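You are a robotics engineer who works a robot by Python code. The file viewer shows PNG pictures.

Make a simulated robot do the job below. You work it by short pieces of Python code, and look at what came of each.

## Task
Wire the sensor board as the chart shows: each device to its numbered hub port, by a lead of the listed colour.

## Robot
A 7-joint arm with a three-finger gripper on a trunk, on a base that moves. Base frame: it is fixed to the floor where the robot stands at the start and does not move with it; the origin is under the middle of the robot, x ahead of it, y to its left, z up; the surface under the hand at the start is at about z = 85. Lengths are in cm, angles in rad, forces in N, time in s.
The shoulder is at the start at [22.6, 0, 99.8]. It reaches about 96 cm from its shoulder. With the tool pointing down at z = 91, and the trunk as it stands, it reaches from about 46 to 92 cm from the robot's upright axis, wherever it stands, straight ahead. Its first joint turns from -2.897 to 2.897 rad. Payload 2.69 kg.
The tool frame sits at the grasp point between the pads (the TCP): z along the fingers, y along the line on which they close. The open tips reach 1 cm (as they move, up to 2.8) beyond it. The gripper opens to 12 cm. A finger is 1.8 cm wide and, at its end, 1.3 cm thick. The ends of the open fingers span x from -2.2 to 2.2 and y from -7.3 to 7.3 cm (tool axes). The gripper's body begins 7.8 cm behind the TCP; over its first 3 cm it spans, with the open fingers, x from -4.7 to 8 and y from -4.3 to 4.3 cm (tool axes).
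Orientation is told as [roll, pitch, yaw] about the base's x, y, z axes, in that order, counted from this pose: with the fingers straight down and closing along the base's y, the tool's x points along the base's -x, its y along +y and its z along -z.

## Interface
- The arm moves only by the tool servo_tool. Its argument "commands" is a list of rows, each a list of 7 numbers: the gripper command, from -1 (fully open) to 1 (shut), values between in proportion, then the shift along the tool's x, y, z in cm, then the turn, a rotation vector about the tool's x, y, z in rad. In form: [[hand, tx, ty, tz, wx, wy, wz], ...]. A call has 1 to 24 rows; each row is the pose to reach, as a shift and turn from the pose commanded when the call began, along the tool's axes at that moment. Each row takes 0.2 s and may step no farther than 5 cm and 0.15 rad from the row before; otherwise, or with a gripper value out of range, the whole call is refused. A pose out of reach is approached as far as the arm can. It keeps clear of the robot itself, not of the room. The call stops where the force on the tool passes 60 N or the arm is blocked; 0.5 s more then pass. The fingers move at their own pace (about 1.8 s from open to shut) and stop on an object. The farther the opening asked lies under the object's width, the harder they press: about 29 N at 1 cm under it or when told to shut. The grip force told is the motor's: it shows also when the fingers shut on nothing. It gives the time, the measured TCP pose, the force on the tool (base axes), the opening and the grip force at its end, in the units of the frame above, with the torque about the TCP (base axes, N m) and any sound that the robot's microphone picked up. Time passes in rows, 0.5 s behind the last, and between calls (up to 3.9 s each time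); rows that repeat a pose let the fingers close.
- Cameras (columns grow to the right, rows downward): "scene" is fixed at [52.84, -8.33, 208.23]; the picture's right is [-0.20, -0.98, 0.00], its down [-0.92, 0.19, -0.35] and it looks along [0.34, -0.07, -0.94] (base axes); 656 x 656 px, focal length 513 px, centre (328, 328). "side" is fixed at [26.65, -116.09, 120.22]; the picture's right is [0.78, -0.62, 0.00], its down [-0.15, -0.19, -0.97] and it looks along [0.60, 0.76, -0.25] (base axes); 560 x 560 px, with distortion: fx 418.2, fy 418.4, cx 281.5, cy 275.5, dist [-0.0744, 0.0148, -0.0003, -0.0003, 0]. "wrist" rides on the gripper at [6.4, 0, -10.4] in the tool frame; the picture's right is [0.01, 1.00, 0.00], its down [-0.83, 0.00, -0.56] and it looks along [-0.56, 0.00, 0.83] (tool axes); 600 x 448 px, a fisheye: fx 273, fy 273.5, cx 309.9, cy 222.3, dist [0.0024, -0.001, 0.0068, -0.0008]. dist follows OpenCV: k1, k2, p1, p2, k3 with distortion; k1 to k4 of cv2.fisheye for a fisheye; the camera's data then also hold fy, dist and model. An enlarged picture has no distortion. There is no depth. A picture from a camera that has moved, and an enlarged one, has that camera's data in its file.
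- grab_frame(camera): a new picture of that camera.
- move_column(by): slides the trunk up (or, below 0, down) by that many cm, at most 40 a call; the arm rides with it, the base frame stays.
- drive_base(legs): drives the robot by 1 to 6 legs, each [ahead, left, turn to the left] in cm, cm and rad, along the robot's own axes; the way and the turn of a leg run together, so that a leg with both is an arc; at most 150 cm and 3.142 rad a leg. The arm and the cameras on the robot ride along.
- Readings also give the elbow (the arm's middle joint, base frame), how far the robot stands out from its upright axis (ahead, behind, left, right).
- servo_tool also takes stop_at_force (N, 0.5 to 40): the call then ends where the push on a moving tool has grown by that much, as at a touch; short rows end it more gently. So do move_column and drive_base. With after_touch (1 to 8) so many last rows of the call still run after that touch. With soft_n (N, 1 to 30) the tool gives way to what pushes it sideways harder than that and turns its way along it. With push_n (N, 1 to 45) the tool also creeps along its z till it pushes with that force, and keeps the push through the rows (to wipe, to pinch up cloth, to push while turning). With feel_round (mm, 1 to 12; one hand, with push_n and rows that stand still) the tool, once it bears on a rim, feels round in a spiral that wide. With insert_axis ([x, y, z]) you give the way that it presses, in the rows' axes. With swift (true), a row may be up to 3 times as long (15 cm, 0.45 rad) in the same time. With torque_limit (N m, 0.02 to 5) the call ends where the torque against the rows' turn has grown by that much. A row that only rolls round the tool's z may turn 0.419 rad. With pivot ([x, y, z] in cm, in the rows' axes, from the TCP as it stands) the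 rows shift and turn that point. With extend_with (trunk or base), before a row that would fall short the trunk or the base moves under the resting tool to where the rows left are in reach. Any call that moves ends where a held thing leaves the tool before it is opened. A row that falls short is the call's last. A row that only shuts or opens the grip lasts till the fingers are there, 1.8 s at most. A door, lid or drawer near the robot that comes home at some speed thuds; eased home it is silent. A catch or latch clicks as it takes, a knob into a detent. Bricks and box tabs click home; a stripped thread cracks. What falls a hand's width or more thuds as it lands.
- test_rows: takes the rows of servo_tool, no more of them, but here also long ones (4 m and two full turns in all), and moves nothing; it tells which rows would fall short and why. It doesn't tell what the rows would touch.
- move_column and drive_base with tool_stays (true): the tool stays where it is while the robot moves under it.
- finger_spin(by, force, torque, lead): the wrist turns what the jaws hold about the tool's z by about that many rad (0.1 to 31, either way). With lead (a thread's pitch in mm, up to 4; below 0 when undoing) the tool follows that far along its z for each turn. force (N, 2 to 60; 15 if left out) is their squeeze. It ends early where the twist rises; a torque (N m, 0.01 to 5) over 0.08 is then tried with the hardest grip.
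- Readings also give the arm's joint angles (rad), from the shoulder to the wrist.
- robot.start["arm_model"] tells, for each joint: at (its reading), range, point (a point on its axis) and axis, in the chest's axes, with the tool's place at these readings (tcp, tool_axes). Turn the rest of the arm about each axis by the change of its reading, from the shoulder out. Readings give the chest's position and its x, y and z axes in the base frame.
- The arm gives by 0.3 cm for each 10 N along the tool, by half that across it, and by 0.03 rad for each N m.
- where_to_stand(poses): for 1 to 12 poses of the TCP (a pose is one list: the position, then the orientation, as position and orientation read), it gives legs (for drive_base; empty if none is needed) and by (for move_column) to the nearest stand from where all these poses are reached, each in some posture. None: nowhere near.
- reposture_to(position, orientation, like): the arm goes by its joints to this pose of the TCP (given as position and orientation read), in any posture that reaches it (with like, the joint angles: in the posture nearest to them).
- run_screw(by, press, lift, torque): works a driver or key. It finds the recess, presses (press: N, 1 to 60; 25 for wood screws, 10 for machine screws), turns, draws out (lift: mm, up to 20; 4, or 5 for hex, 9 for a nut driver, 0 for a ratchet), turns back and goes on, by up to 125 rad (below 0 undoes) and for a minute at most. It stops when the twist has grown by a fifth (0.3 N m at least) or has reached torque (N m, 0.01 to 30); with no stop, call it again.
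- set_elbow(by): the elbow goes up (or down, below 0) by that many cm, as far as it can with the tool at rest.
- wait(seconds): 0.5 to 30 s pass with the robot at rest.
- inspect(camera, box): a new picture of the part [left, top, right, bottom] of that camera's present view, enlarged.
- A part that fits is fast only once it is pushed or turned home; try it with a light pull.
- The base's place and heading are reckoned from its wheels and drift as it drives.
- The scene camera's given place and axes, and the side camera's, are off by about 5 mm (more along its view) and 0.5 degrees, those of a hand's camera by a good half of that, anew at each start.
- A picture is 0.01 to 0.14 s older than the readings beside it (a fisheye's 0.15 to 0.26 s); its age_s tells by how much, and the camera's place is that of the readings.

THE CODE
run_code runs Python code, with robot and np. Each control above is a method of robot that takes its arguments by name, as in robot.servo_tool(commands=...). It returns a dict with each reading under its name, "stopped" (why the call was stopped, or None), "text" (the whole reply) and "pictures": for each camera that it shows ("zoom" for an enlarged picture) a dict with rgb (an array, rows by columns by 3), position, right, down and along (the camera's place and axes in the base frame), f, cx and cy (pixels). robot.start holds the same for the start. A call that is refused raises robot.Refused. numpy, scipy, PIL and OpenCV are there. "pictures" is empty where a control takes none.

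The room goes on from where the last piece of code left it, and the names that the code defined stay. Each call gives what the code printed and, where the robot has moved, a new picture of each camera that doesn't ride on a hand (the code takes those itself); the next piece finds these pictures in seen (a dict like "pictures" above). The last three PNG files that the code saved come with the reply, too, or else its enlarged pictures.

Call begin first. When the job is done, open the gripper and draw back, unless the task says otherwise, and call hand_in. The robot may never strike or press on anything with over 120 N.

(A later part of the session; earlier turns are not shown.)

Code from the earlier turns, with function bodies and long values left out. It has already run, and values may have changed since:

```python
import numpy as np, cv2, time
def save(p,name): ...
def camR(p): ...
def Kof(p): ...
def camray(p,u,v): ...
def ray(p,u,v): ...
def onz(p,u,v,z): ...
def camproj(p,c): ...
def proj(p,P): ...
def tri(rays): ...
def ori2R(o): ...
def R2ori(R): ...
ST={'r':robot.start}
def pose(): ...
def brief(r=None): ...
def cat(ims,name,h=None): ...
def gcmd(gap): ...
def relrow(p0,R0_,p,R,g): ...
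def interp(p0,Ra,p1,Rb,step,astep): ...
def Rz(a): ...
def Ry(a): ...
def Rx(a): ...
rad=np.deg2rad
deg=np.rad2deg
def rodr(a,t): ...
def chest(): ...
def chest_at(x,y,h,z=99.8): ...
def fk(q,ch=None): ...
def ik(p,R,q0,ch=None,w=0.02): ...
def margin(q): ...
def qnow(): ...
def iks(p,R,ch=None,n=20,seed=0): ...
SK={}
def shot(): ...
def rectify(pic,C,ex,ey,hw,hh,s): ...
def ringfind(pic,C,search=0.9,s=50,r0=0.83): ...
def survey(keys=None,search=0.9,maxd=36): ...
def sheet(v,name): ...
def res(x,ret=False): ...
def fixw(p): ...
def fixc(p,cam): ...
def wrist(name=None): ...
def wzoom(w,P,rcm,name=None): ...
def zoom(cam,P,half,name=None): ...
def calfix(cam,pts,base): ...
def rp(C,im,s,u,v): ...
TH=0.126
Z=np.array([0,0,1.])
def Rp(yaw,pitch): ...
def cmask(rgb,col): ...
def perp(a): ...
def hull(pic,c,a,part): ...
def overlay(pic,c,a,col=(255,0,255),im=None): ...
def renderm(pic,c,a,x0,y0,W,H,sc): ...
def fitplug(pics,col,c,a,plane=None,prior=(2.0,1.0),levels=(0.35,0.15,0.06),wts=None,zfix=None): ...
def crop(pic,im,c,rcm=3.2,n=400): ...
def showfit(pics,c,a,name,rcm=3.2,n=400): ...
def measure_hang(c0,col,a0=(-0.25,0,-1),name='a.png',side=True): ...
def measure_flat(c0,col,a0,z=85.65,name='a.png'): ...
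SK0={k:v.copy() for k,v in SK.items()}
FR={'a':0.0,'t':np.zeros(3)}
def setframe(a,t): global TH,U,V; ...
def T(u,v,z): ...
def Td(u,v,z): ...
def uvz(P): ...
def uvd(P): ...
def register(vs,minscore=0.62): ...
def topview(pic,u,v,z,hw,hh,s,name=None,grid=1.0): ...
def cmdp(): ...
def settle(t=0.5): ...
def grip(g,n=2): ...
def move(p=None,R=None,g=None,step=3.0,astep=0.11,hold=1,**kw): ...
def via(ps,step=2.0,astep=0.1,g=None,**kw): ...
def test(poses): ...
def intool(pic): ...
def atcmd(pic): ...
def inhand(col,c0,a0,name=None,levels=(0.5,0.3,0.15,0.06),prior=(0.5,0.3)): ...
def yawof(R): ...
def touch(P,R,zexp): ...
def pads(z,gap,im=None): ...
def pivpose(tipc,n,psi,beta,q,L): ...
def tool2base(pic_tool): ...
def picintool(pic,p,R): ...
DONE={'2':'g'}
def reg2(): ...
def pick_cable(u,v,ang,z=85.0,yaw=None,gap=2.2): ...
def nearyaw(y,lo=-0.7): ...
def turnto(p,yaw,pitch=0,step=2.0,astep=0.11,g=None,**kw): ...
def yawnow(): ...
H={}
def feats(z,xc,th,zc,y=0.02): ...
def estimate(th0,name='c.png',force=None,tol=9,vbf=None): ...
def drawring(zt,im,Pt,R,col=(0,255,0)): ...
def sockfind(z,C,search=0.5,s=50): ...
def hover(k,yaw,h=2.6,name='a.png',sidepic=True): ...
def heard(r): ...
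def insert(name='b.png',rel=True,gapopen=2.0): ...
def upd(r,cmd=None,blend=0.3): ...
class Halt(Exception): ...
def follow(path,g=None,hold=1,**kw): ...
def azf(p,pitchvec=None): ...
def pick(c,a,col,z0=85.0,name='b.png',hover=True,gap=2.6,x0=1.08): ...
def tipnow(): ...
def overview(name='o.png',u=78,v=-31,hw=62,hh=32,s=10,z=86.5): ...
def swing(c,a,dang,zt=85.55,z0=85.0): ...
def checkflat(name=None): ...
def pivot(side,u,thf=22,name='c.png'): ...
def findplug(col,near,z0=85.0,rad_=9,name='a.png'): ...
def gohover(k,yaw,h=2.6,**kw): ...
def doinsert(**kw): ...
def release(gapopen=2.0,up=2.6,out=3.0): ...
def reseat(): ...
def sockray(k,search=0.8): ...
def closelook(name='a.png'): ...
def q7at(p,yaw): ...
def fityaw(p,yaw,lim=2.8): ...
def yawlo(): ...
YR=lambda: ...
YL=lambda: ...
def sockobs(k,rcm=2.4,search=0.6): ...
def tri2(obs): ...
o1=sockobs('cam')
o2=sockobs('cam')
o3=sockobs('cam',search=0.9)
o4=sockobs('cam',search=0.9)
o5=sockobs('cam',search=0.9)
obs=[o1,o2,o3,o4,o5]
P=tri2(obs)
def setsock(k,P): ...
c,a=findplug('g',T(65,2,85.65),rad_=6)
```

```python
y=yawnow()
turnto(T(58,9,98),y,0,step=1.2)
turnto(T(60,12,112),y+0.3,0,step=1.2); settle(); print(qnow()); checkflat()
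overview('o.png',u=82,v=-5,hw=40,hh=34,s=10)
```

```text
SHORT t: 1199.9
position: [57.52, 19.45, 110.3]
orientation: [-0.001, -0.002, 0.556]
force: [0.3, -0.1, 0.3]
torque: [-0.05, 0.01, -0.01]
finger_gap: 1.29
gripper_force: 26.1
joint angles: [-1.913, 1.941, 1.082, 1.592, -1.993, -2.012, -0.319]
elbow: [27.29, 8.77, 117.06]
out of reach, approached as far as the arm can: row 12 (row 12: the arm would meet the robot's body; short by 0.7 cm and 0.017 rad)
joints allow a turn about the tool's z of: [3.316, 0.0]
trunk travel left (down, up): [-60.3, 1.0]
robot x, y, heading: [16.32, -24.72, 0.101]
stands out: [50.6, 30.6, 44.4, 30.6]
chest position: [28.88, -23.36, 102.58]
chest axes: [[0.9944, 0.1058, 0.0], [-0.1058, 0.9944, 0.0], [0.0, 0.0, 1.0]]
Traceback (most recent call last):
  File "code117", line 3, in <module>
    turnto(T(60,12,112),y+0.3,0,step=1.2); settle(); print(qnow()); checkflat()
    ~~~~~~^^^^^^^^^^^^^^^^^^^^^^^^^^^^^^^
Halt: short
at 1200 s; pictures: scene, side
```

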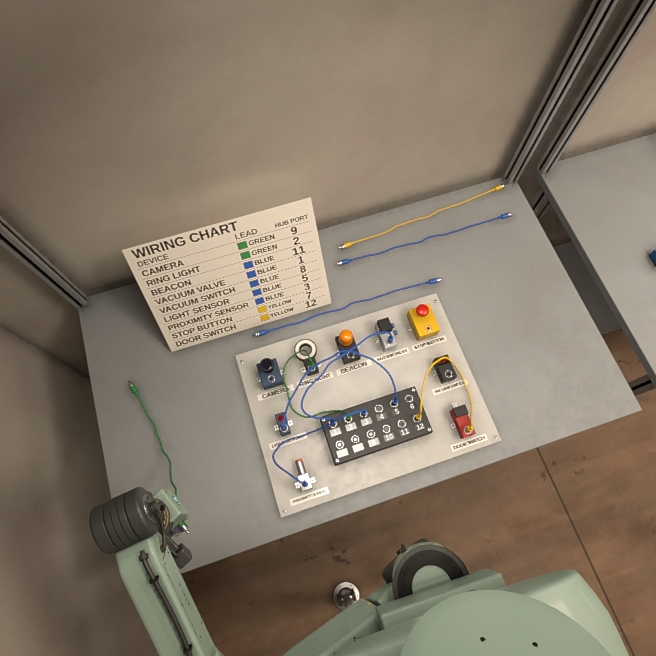

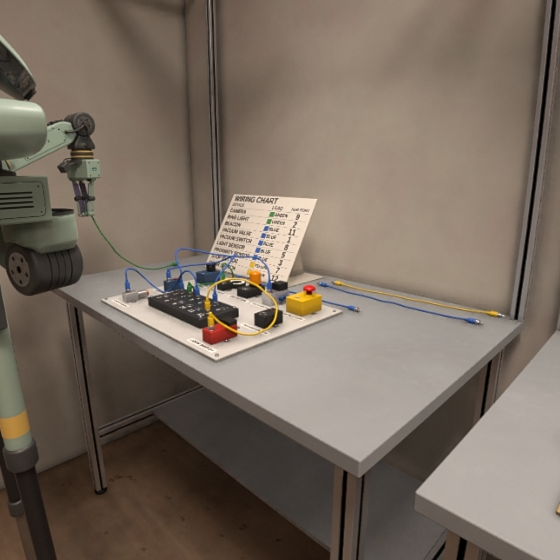

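```python
y=yawnow()
turnto(T(64,4,109),y+0.2,0,step=1.2)
turnto(T(66,-9,110),y+0.4,0,step=1.2); settle(); print(qnow()); checkflat()
overview('o.png',u=82,v=-5,hw=40,hh=34,s=10)
```

```text
[-1.651  1.957  0.953  1.918 -2.189 -1.96  -1.37 ]
check [1.047 0.01  2.259] [ 1.    -0.016  0.   ] [0.9] gap 1.28
at 1206 s; pictures: scene, side, o.png
```

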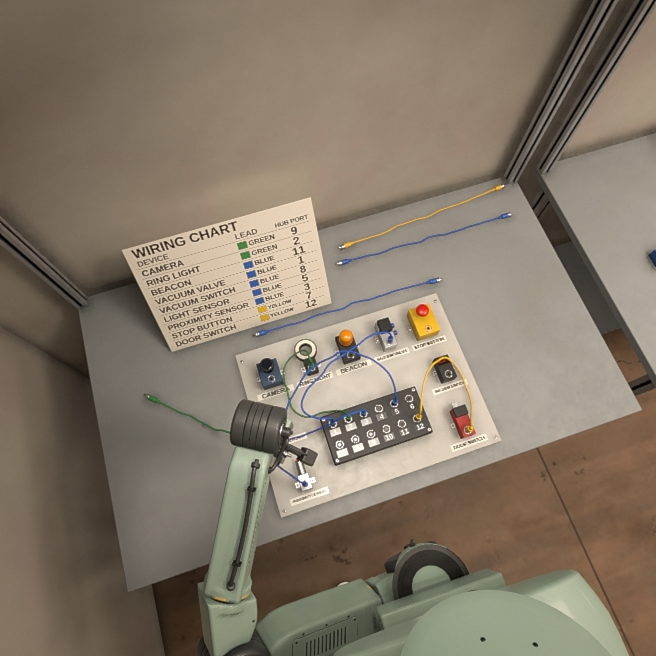

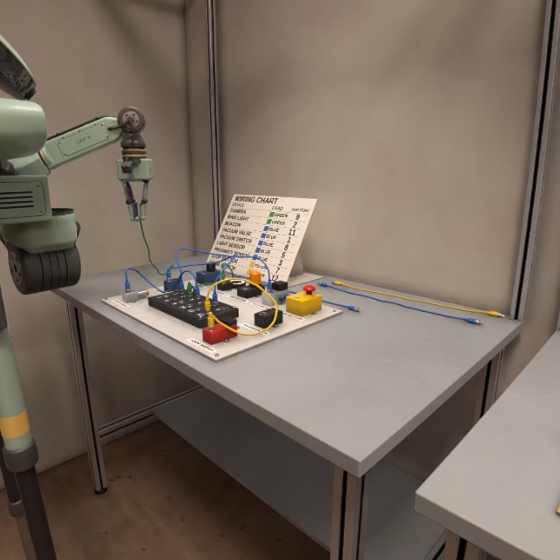

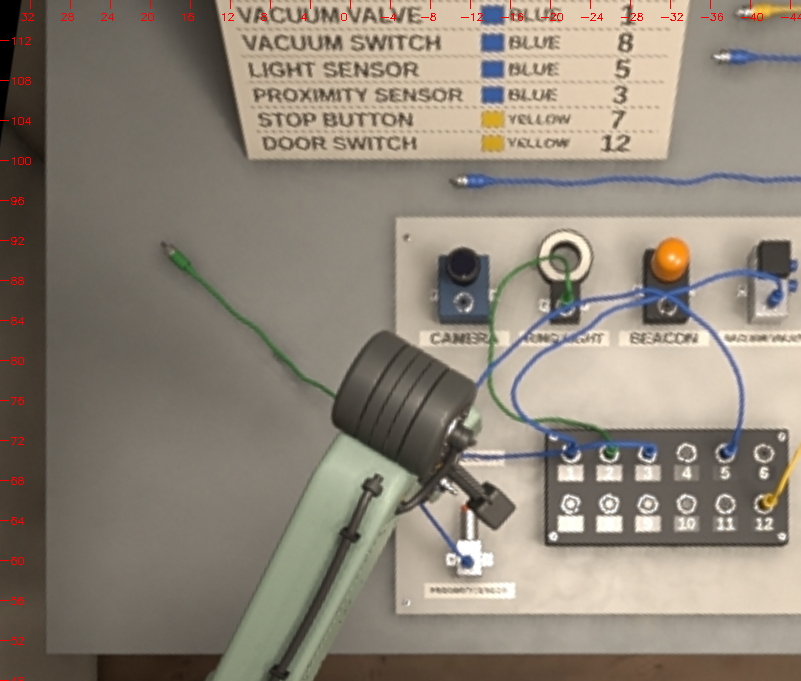

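```python
y=yawnow()
turnto(T(65,-14,110),y,0.06,step=1.0); print(qnow())
turnto(T(72,-3,108),y+0.3,0,step=1.2)
turnto(T(79.7,1,99),YL(),0,step=1.2); settle(); print(qnow()); checkflat('b.png')
overview('o.png',u=82,v=-5,hw=40,hh=34,s=10)
```

```text
[-1.571  1.936  0.909  1.974 -2.281 -1.97  -1.545]
[-1.426  1.892  1.374  1.566 -1.89  -1.763 -1.796]
check [ 1.047 -0.006  2.259] [ 0.999 -0.044  0.   ] [0.86] gap 1.28
at 1214 s; pictures: scene, side, b.png, o.png
```

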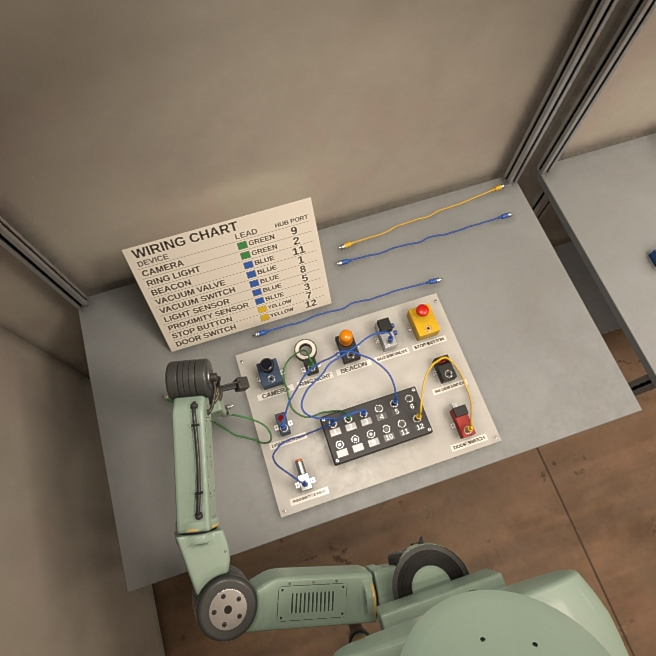

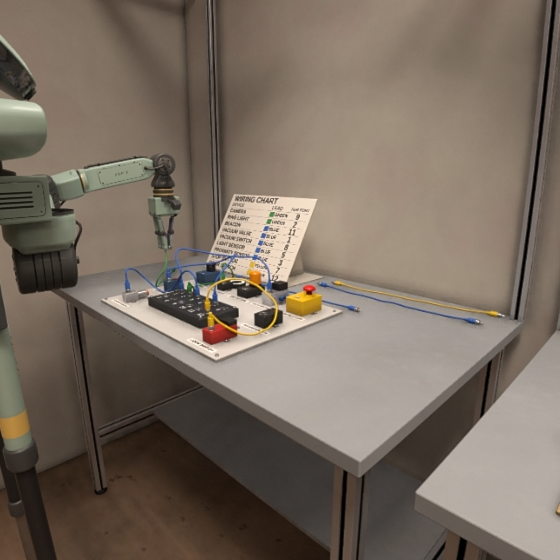

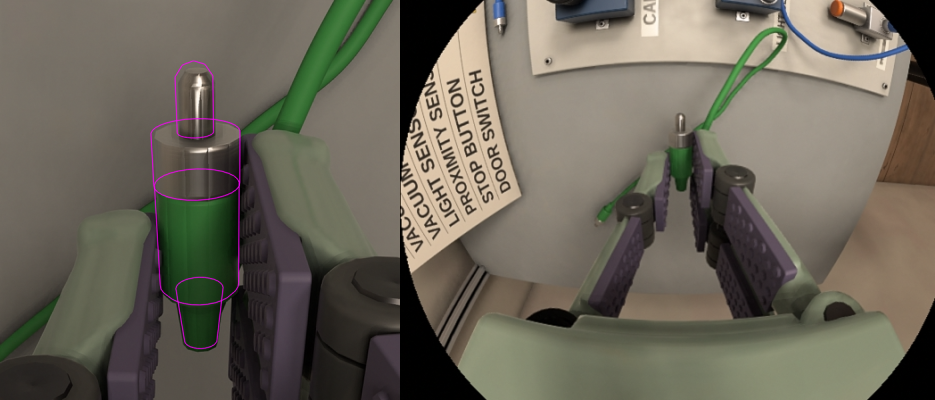

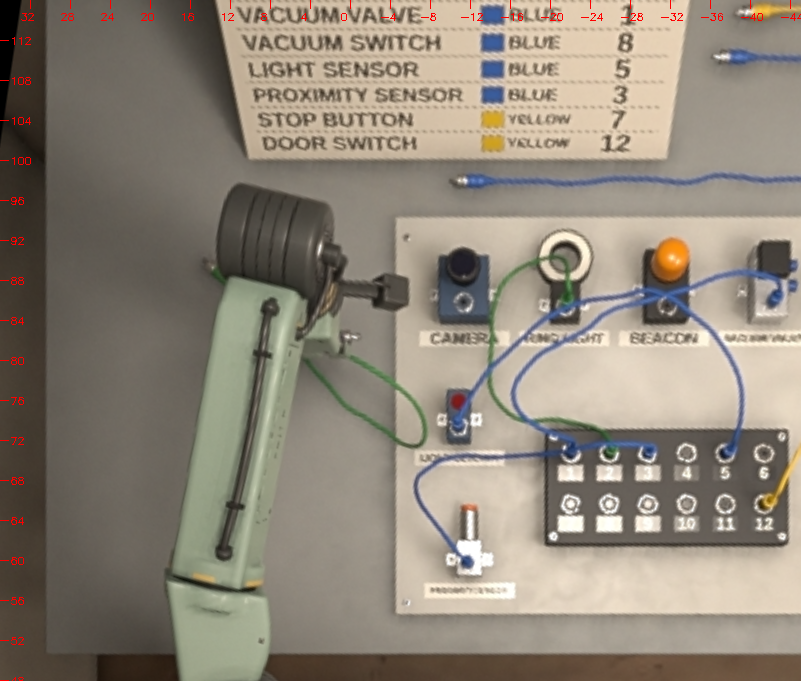

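```python
turnto(T(72,12,98),YL(),0,step=1.2)
turnto(T(68,21,93),YL(),0,step=1.2)
turnto(T(74,16,90.5),YL(),0,step=1.0)
turnto(T(79.7,1.5,91),YL(),0,step=1.0); settle(); print(qnow()); checkflat('b.png')
overview('o.png',u=82,v=-5,hw=40,hh=34,s=10)
```

```text
[-1.443  1.738  1.435  1.651 -1.752 -1.696 -1.824]
check [1.046 0.005 2.26 ] [ 0.999 -0.035  0.   ] [0.89] gap 1.28
at 1226 s; pictures: scene, side, b.png, o.png
```

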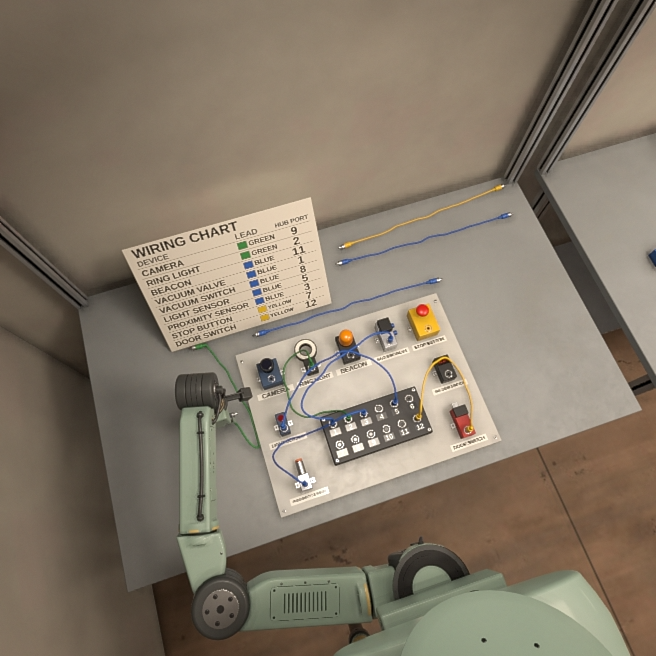

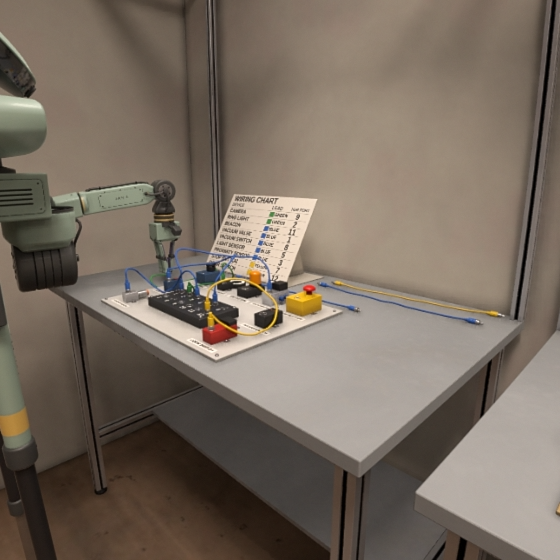

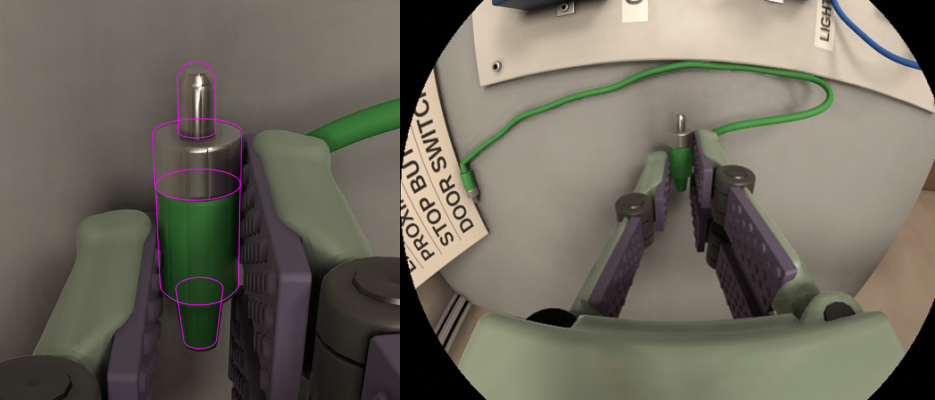

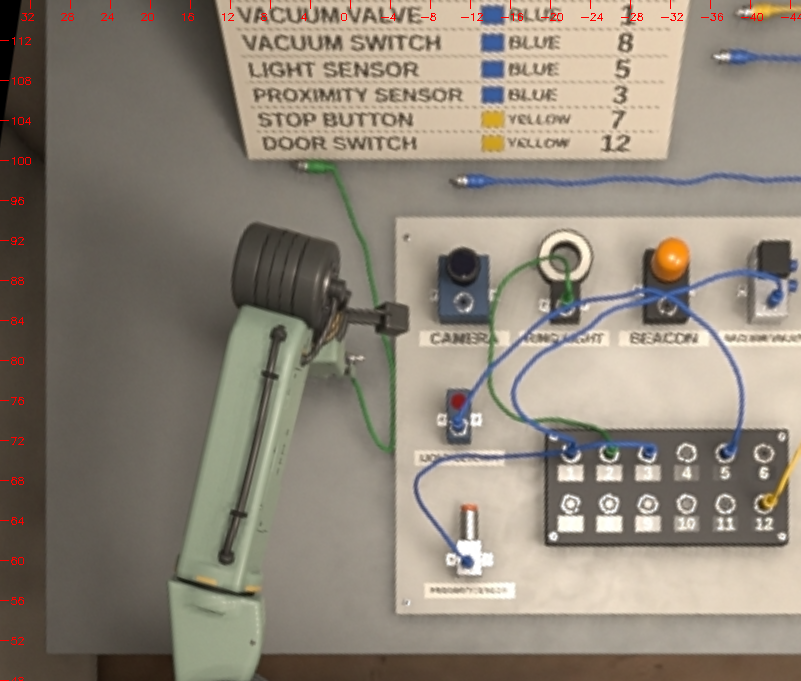

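```python
turnto(T(68,10,93),YL(),0,step=1.0)
turnto(T(57,17,96),YL()-0.6,0,step=1.0)
turnto(T(56,19,104),YL()-0.9,0,step=1.0); settle()
o1=overview(None,u=80,v=2,hw=30,hh=32,s=10)
turnto(T(57,12,97),YL()-0.6,0,step=1.0)
turnto(T(60.5,2,92),YL(),0,step=1.0); settle(); print(qnow()); checkflat('b.png')
cat([o1,overview(None,u=80,v=2,hw=30,hh=32,s=10)],'o.png')
```

```text
[-2.035  1.901  1.382  2.15  -1.946 -1.541 -1.738]
check [ 1.041 -0.007  2.259] [ 0.998 -0.065  0.   ] [0.9] gap 1.28
at 1242 s; pictures: scene, side, b.png, o.png
```

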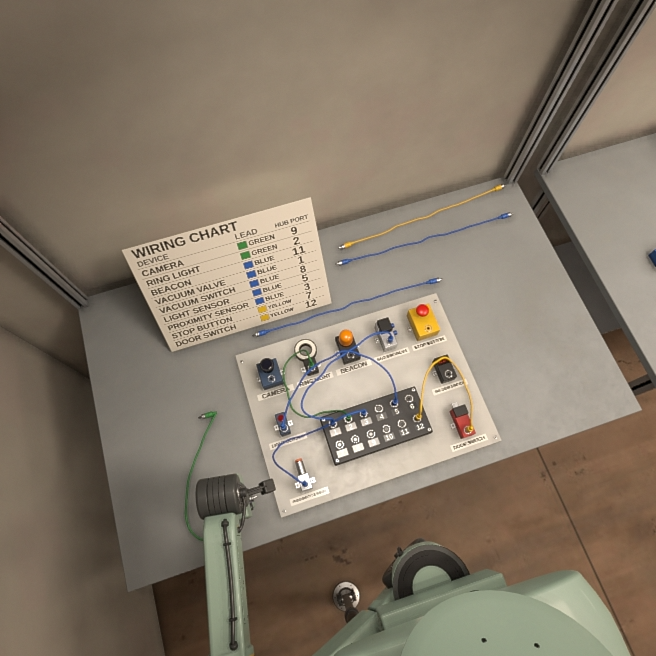

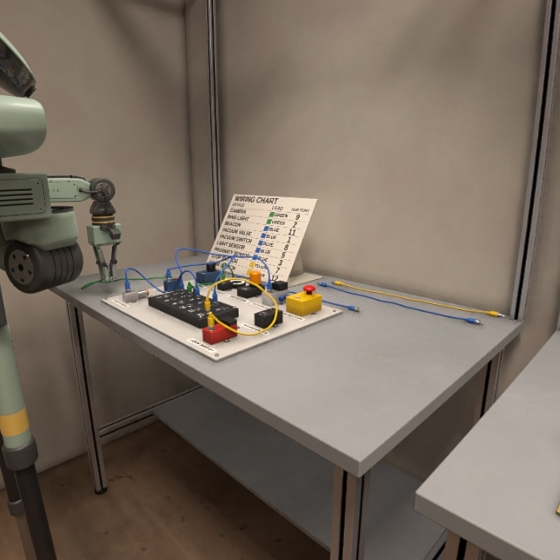

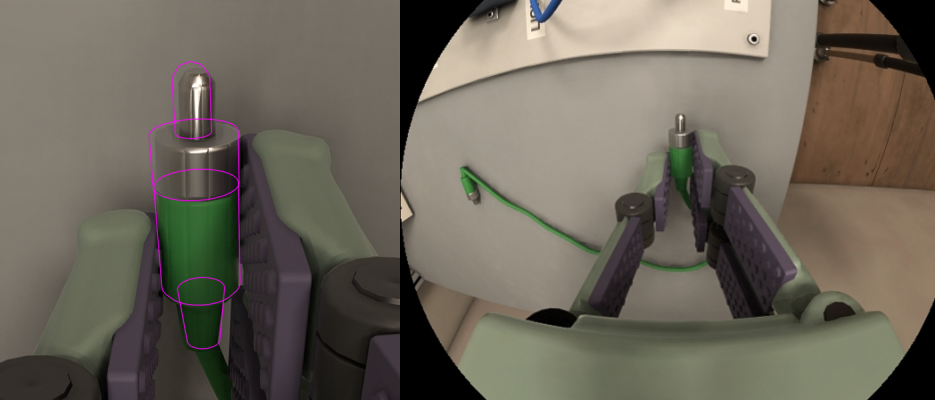

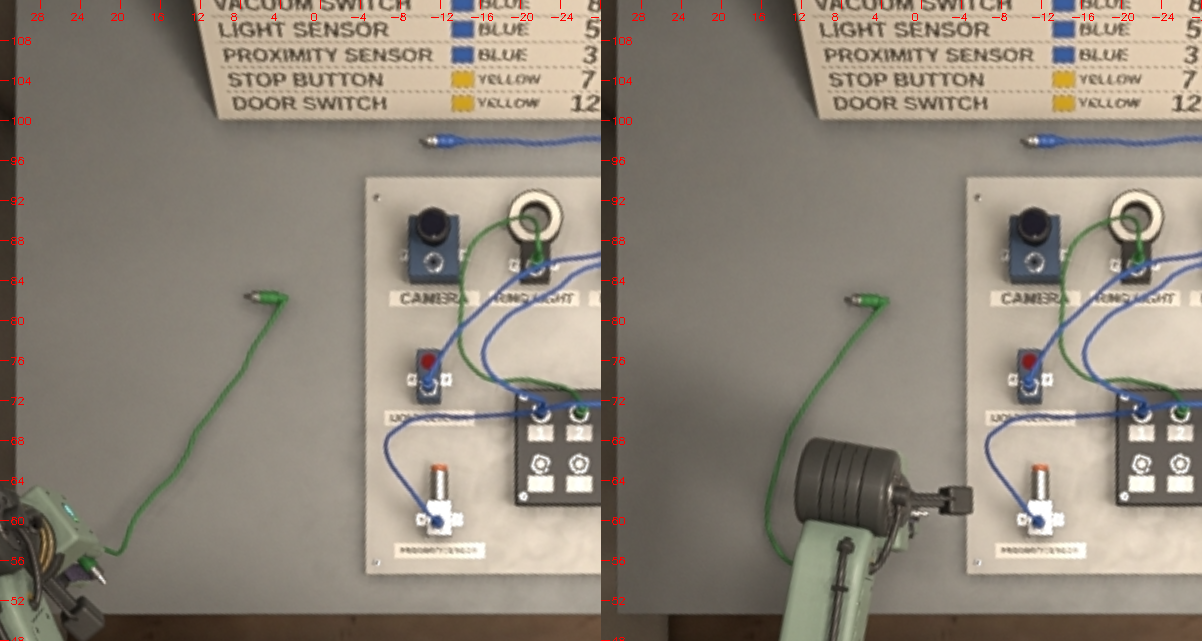

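```python
pivot('L',60.0,thf=17); brief()
```

```text
check [ 1.036 -0.01   2.26 ] [ 0.998 -0.063  0.   ] [0.9] gap 1.28
pivot F [-0.1, 5.5, 1.1] [0.3, 2.5, 0.4]
gap 1.28 16.4
boundary 250.5 cone base 379.5 theta meas 13.3 used 13.3 c [0.873 0.02  2.441] tip [1.402 0.02  4.679]
t 1256.5 p [59.75, 4.74, 94.14] o [0.003, -0.295, 1.696] F [-1.1, -0.1, -0.9] T [-0.03, -0.01, -0.02] gap 1.28 gf 16.4 stop None
at 1257 s; pictures: scene, side, b2.png, c.png
```

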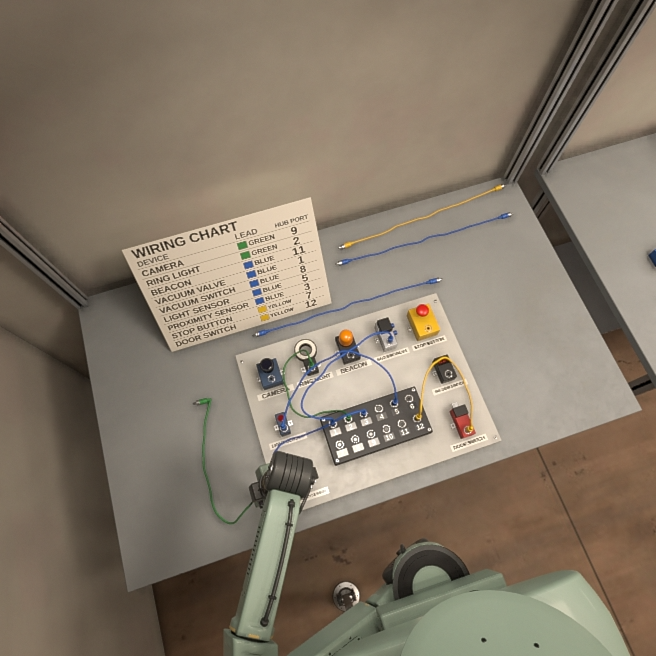

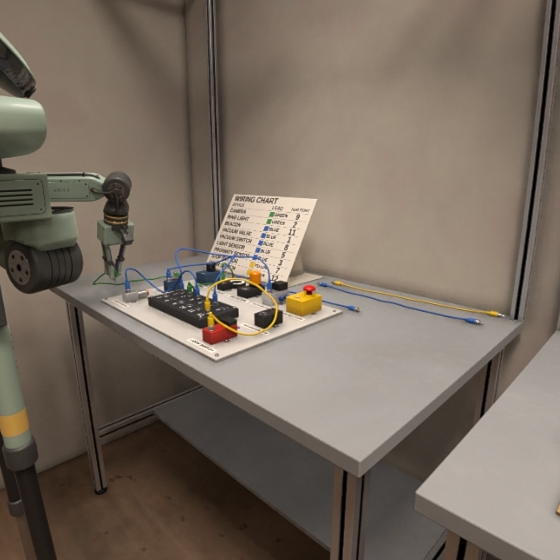

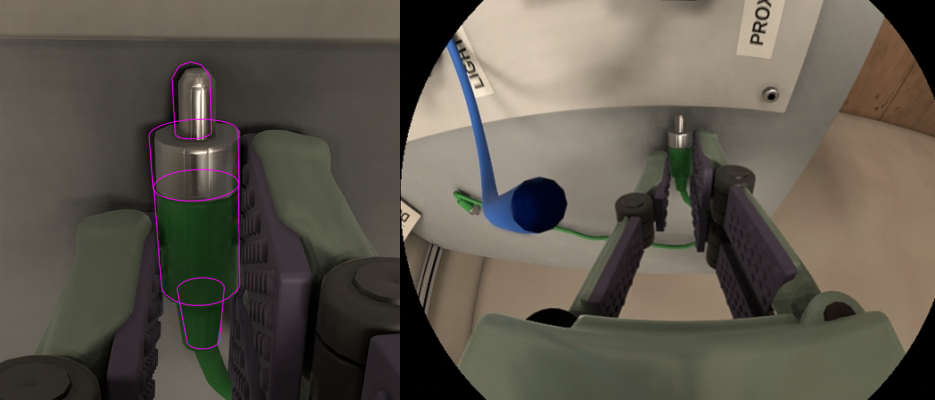

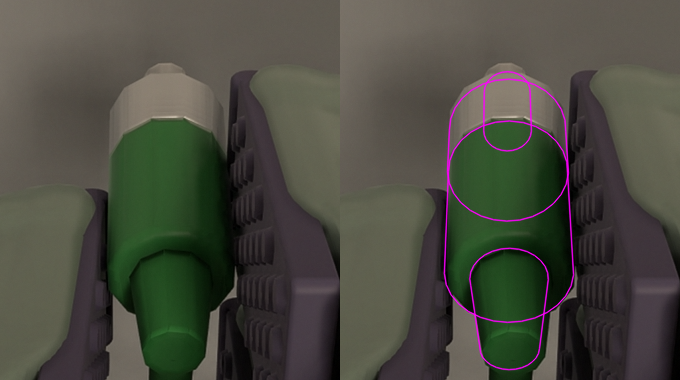

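```python
turnto(T(61,0,101),YL(),0,step=1.0)
turnto(T(74,-2,103),YL()+0.4,0,step=1.2)
YC=TH+2.53
xh=Rz(YC)@np.array([-1.,0,0])
turnto(SK['cam']+Z*11-xh*4.5,YC,-0.1,step=1.2); settle(0.6); print(qnow())
oc=sockobs('cam')
cat([oc[0],wrist(),overview(None,u=80,v=2,hw=30,hh=32,s=7)],'a.png',448)
```

```text
[-1.26   2.009  1.436  1.625 -2.    -1.77  -2.967]
cam off [ 0.015 -0.042  0.   ] score 0.92
at 1264 s; pictures: scene, side, a.png
```

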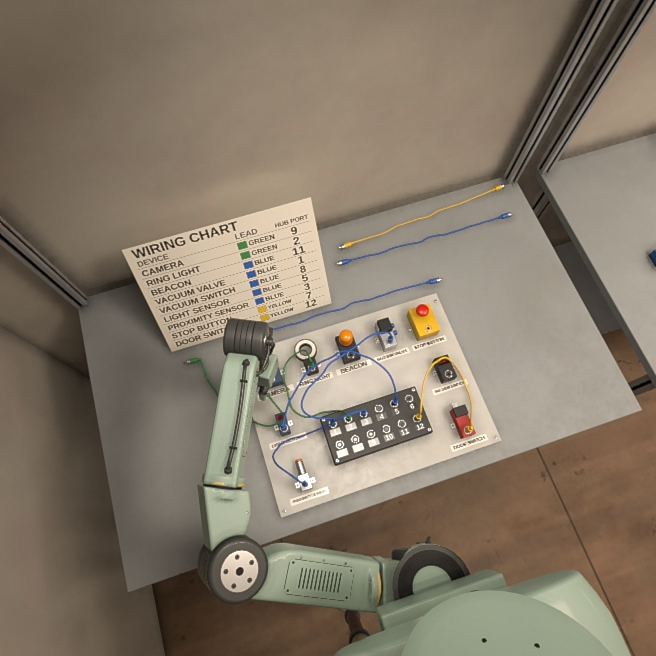

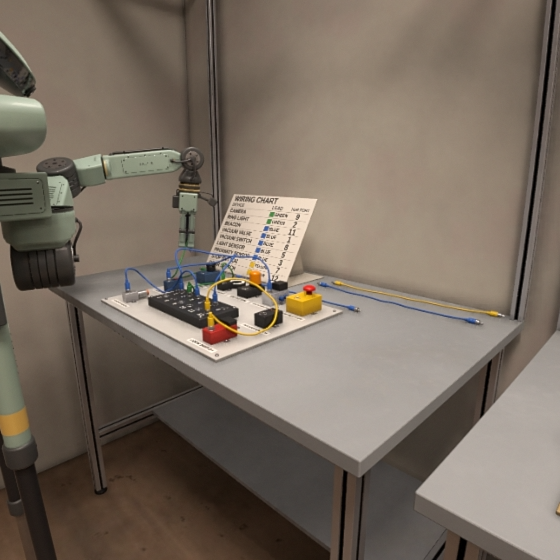

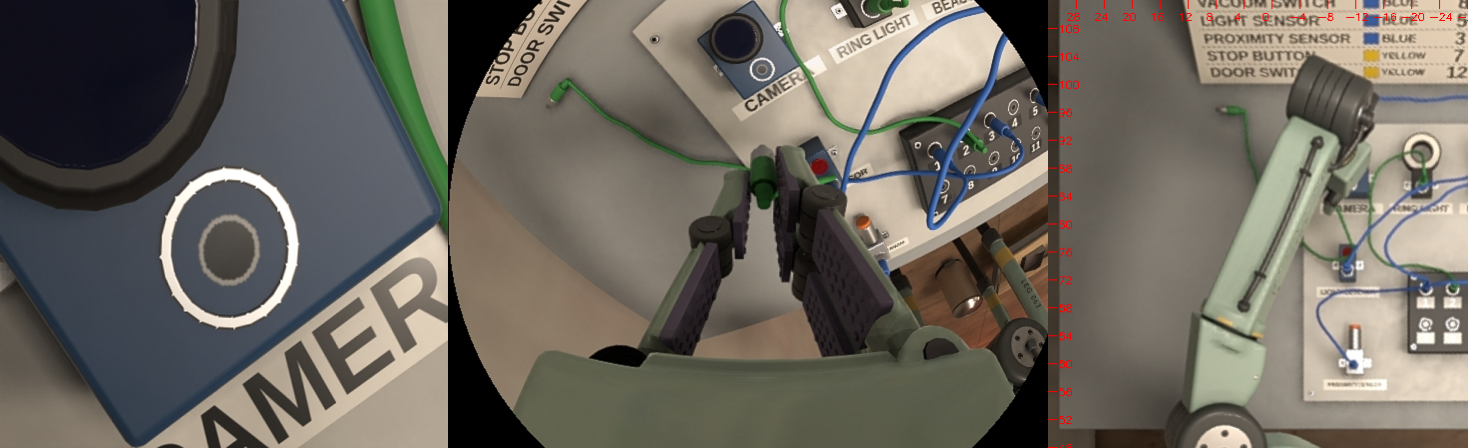

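```python
gohover('cam',YC,h=2.6)
closelook('z.png')
```

```text
boundary 250.5 cone base 376.5 theta meas 12.0 used 12.0 c [0.875 0.02  2.442] tip [1.355 0.02  4.691]
socket cam offset [ 0.034 -0.045] score 0.67
t 1268.5 p [85.33, 0.14, 96.88] o [-0.005, -0.214, 2.662] F [-0.1, 0.2, -0.3] T [-0.01, 0.0, 0.0] gap 1.28 gf 16.6 stop None
[-1.07   1.983  1.567  1.513 -1.948 -1.806 -3.   ]
at 1268 s; pictures: scene, side, c.png, a.png, z.png
```

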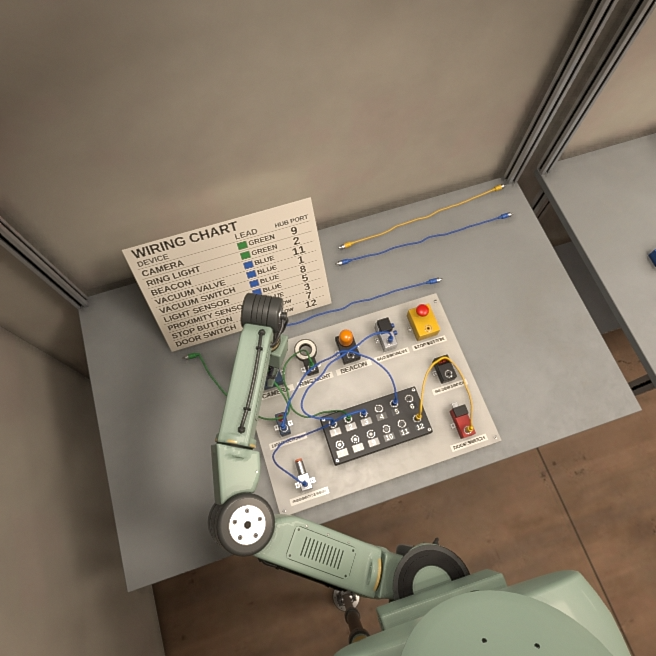

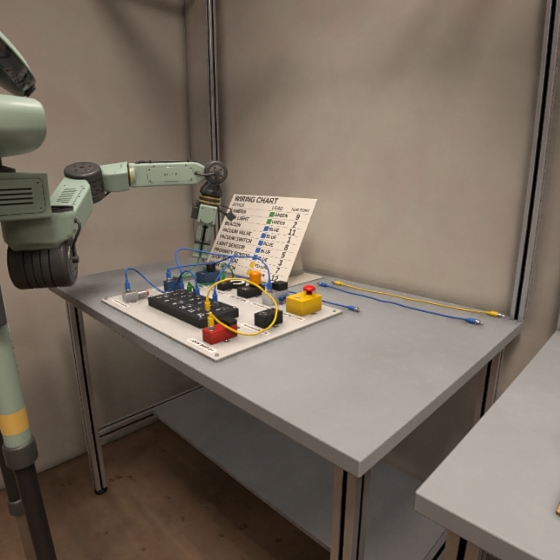

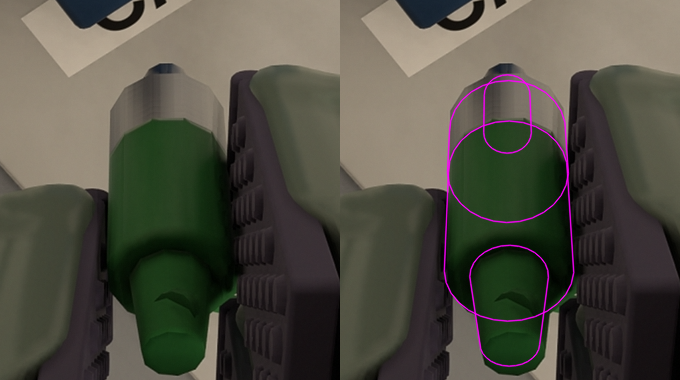

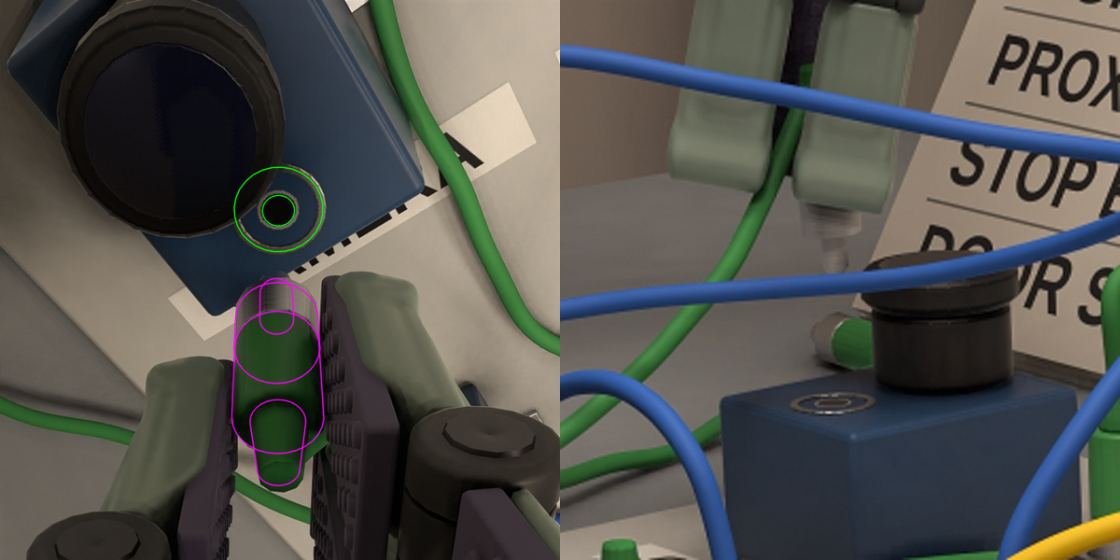

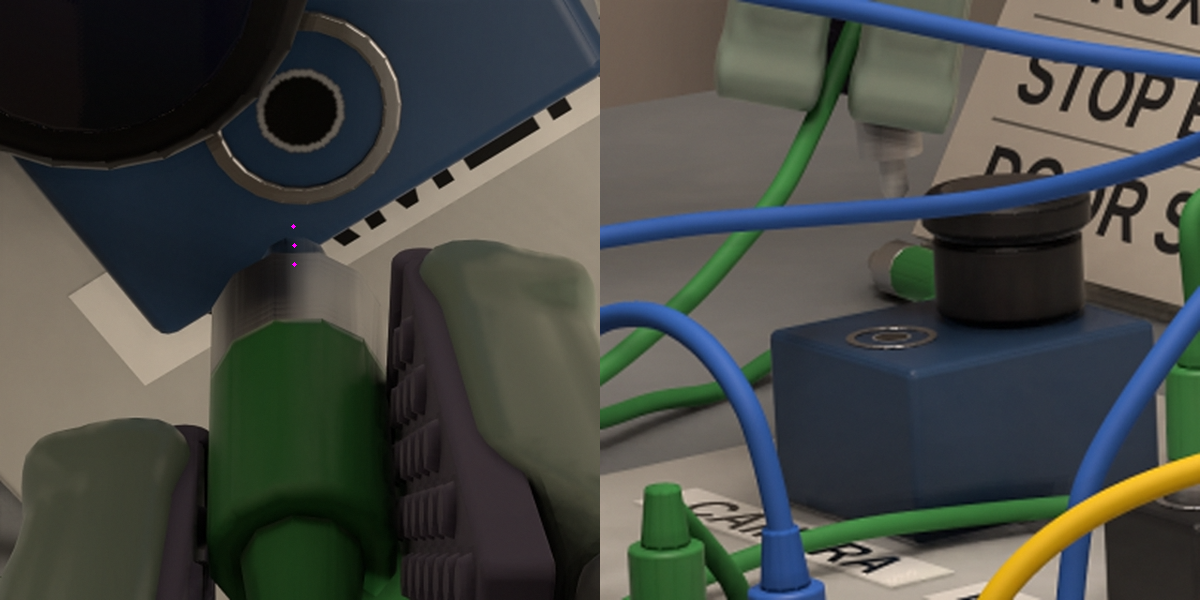

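```python
YC2=YC-0.03
H['th']=rad(14); estimate(14,force=14,name=None)
turnto(SK['cam']+Z*2.6-Rp(YC2,-H['th'])@H['tip'],YC2,-H['th'])
def doinsert2(th=None,**kw):
    ST['noblend']=True
    try:
        grip(1,2); estimate(deg(H['th']),tol=5,name=None,force=th); H['Ri']=Rp(yawnow(),-H['th'])
        ok=insert(**kw)
    finally: ST['noblend']=False
    print('OK' if ok else 'FAILED',DONE); return ok
ok=doinsert2(th=14,rel=False); print(qnow())
```

```text
boundary 249.5 cone base 376.5 theta meas 12.5 used 14 c [0.884 0.02  2.44 ] tip [1.44  0.02  4.672]
boundary 249.5 cone base 376.5 theta meas 12.5 used 14 c [0.884 0.02  2.44 ] tip [1.44  0.02  4.672]
  d 0.35 tip 0.45 F [ 0.   0.2 -0.4] []
  d -0.45 tip -0.34 F [-0.7 -0.3  2.9] []
  d -1.0 tip -0.72 F [-0.8  0.1  8.5] []
  d -1.55 tip -1.1 F [-2.9  0.5 10.5] ['heard: snap']
  d -1.87 tip -1.09 F [ 0.1  0.8 14.9] []
  d -1.99 tip -1.09 F [-0.5  1.  19.5] []
  d -1.13 tip -1.1 F [-0.6  0.  -0.2] []
  d -1.03 tip -1.1 F [-0.2 -0.  -2.9] []
snap pull -2.9 depth -1.09 lateral fix [-0.065  0.011]
  d -1.26 tip -1.1 F [0.1 0.  3.4] []
OK {'2': 'g', 'ring': 'g', '1': 'b', 'valve': 'b', '3': 'b', 'prox': 'b', '12': 'y', 'door': 'y', '5': 'b', 'light': 'b'}
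[-1.054  1.941  1.618  1.543 -1.904 -1.777 -3.   ]
at 1282 s; pictures: scene, side, b.png
```

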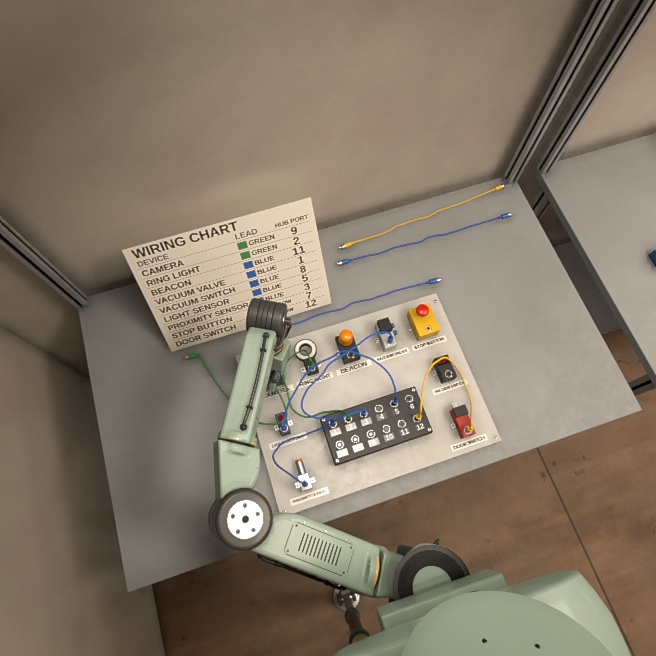

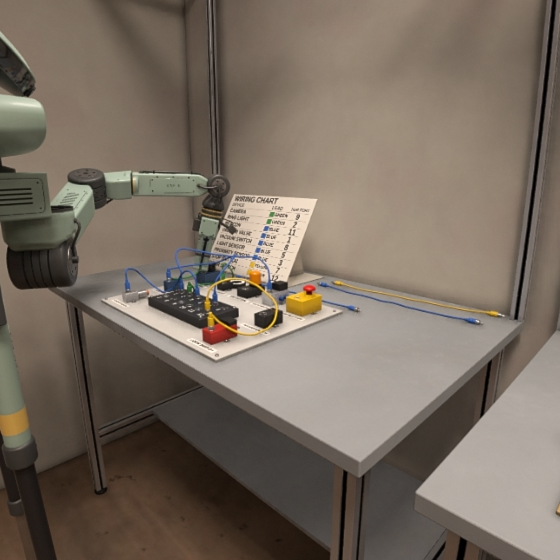

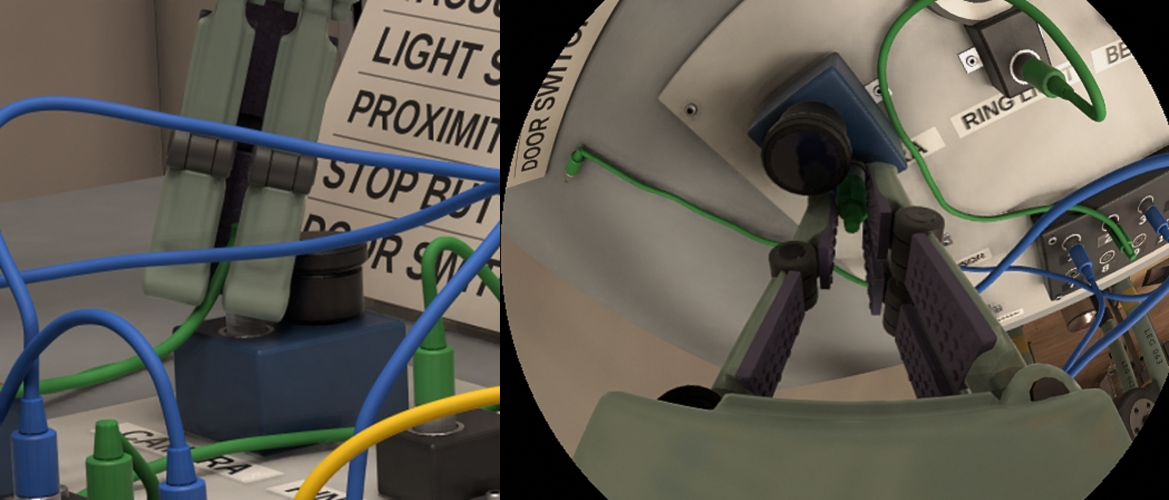

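```python
DONE['cam']='g'
grip(gcmd(1.9),3); ST['cmd']=pose(); y=yawnow(); pit=np.arcsin(cmdp()[1][2,0]); brief()
r=turnto(cmdp()[0]+Z*4.5,y-0.05,pit,step=0.4,stop_at_force=7,hold=2); brief()
if not r['stopped']:
    r=turnto(cmdp()[0]+Z*7,y-0.4,0,step=0.8,stop_at_force=7,hold=2); brief()
    turnto(T(84,8,104),YL(),0,g=gcmd(5.5)); settle()
cat([zoom('side',SK['cam']+Z*2,30),wrist(),overview(None,u=80,v=-2,hw=30,hh=32,s=9)],'a.png',560)
```

```text
t 1283.7 p [85.14, 0.16, 93.24] o [-0.005, -0.244, 2.636] F [-0.2, 0.5, 0.7] T [0.04, 0.0, 0.01] gap 1.87 gf 0.1 stop None
t 1286.7 p [85.37, 0.19, 97.58] o [0.005, -0.238, 2.58] F [-0.8, 0.2, 0.1] T [0.01, 0.01, 0.0] gap 1.87 gf 0.0 stop None
t 1290.1 p [85.36, 0.12, 104.55] o [0.0, 0.003, 2.231] F [0.7, -0.2, -0.1] T [0.0, -0.03, 0.0] gap 1.87 gf 0.0 stop None
at 1293 s; pictures: scene, side, a.png
```

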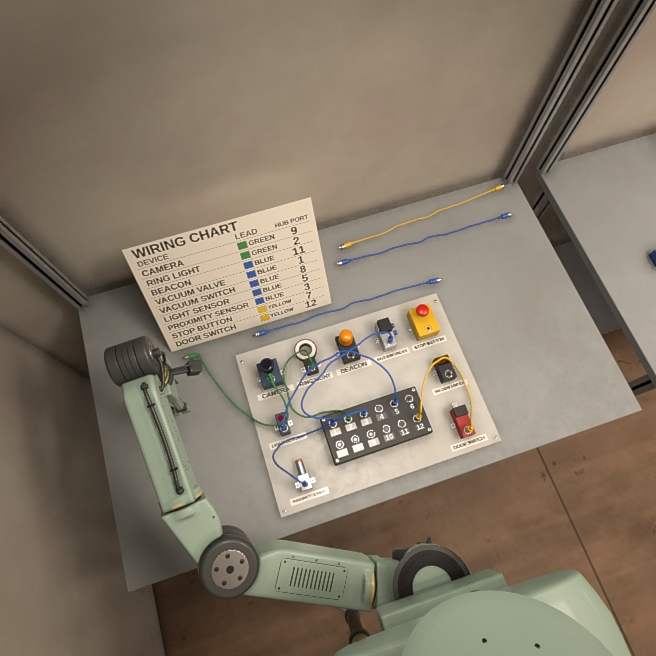

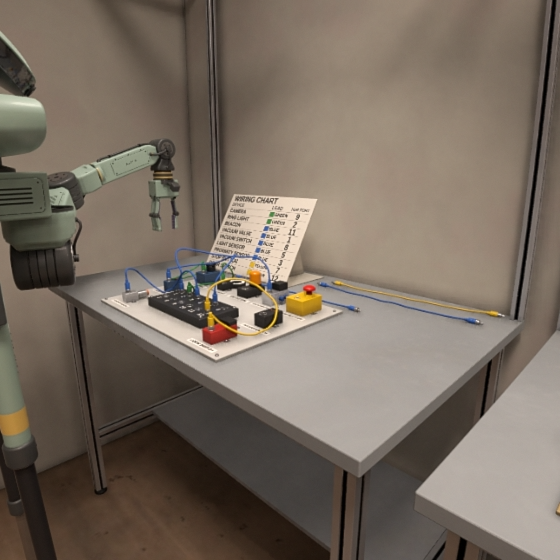

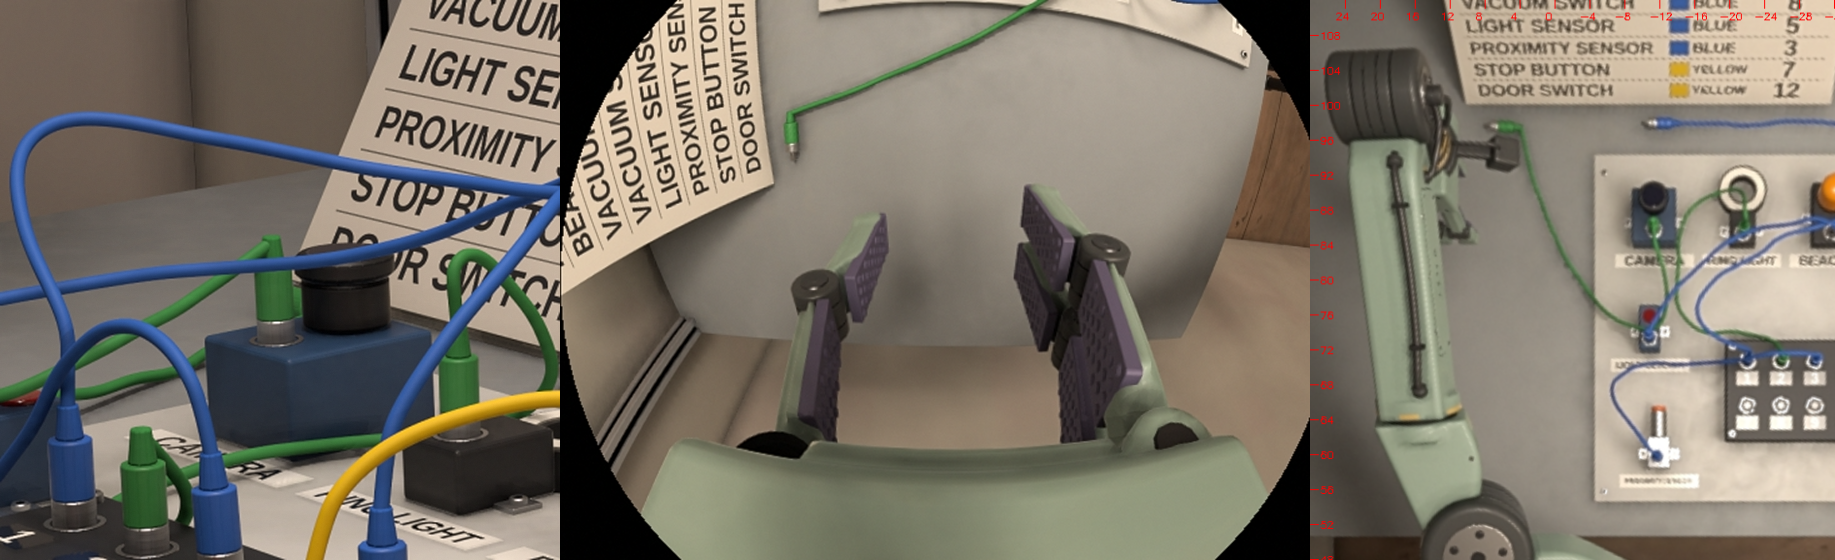

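```python
w=wrist(); zw=wzoom(w,T(90,1,85.2),9); im=topview(zw,90,1,85.2,8,9,30)
M=cmask(im,'g')
for u in (88,90,92):
    row=int(round((im.shape[0]-1)/2-(u-90)*30)); xs=np.where(M[row]>0.5)[0]; print(u,1-(xs.mean()-(im.shape[1]-1)/2)/30)
save(im,'a.png')
```

```text
88 1.1
90 1.8333333333333335
92 2.533333333333333
at 1293 s; pictures: a.png
```

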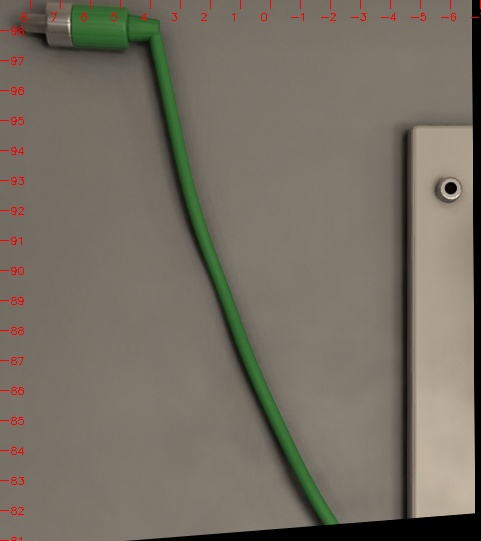

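```python
turnto(T(88,4,100),TH+0.32,0,g=gcmd(2.2))
pick_cable(91.5,2.35,0.32)
r=move(T(91.5,2.35,87.9),step=0.6,stop_at_force=6); brief()
grip(gcmd(0.1),3); brief()
move(T(91,2.5,89),step=0.5); settle(); w0=wrist()
turnto(T(82,8,89.3),TH+0.7,step=1.0)
turnto(T(72,11,89.3),TH+1.5,step=1.0)
turnto(T(65,12,88.6),TH+2.1,step=1.0); settle(); print(qnow())
cat([w0,wrist(),overview(None,u=78,v=-2,hw=32,hh=32,s=9)],'a.png',500)
```

```text
t 1300.0 p [90.16, 14.48, 87.87] o [-0.002, 0.0, 0.447] F [0.6, -0.2, -0.5] T [-0.01, -0.01, -0.02] gap 2.16 gf 0.1 stop None
t 1301.5 p [90.16, 14.49, 87.89] o [-0.001, 0.002, 0.452] F [0.5, 0.0, -0.6] T [-0.01, 0.01, -0.01] gap 0.36 gf 28.5 stop None
[-1.862  1.62   1.396  1.819 -1.662 -1.726 -2.089]
at 1311 s; pictures: scene, side, a.png
```

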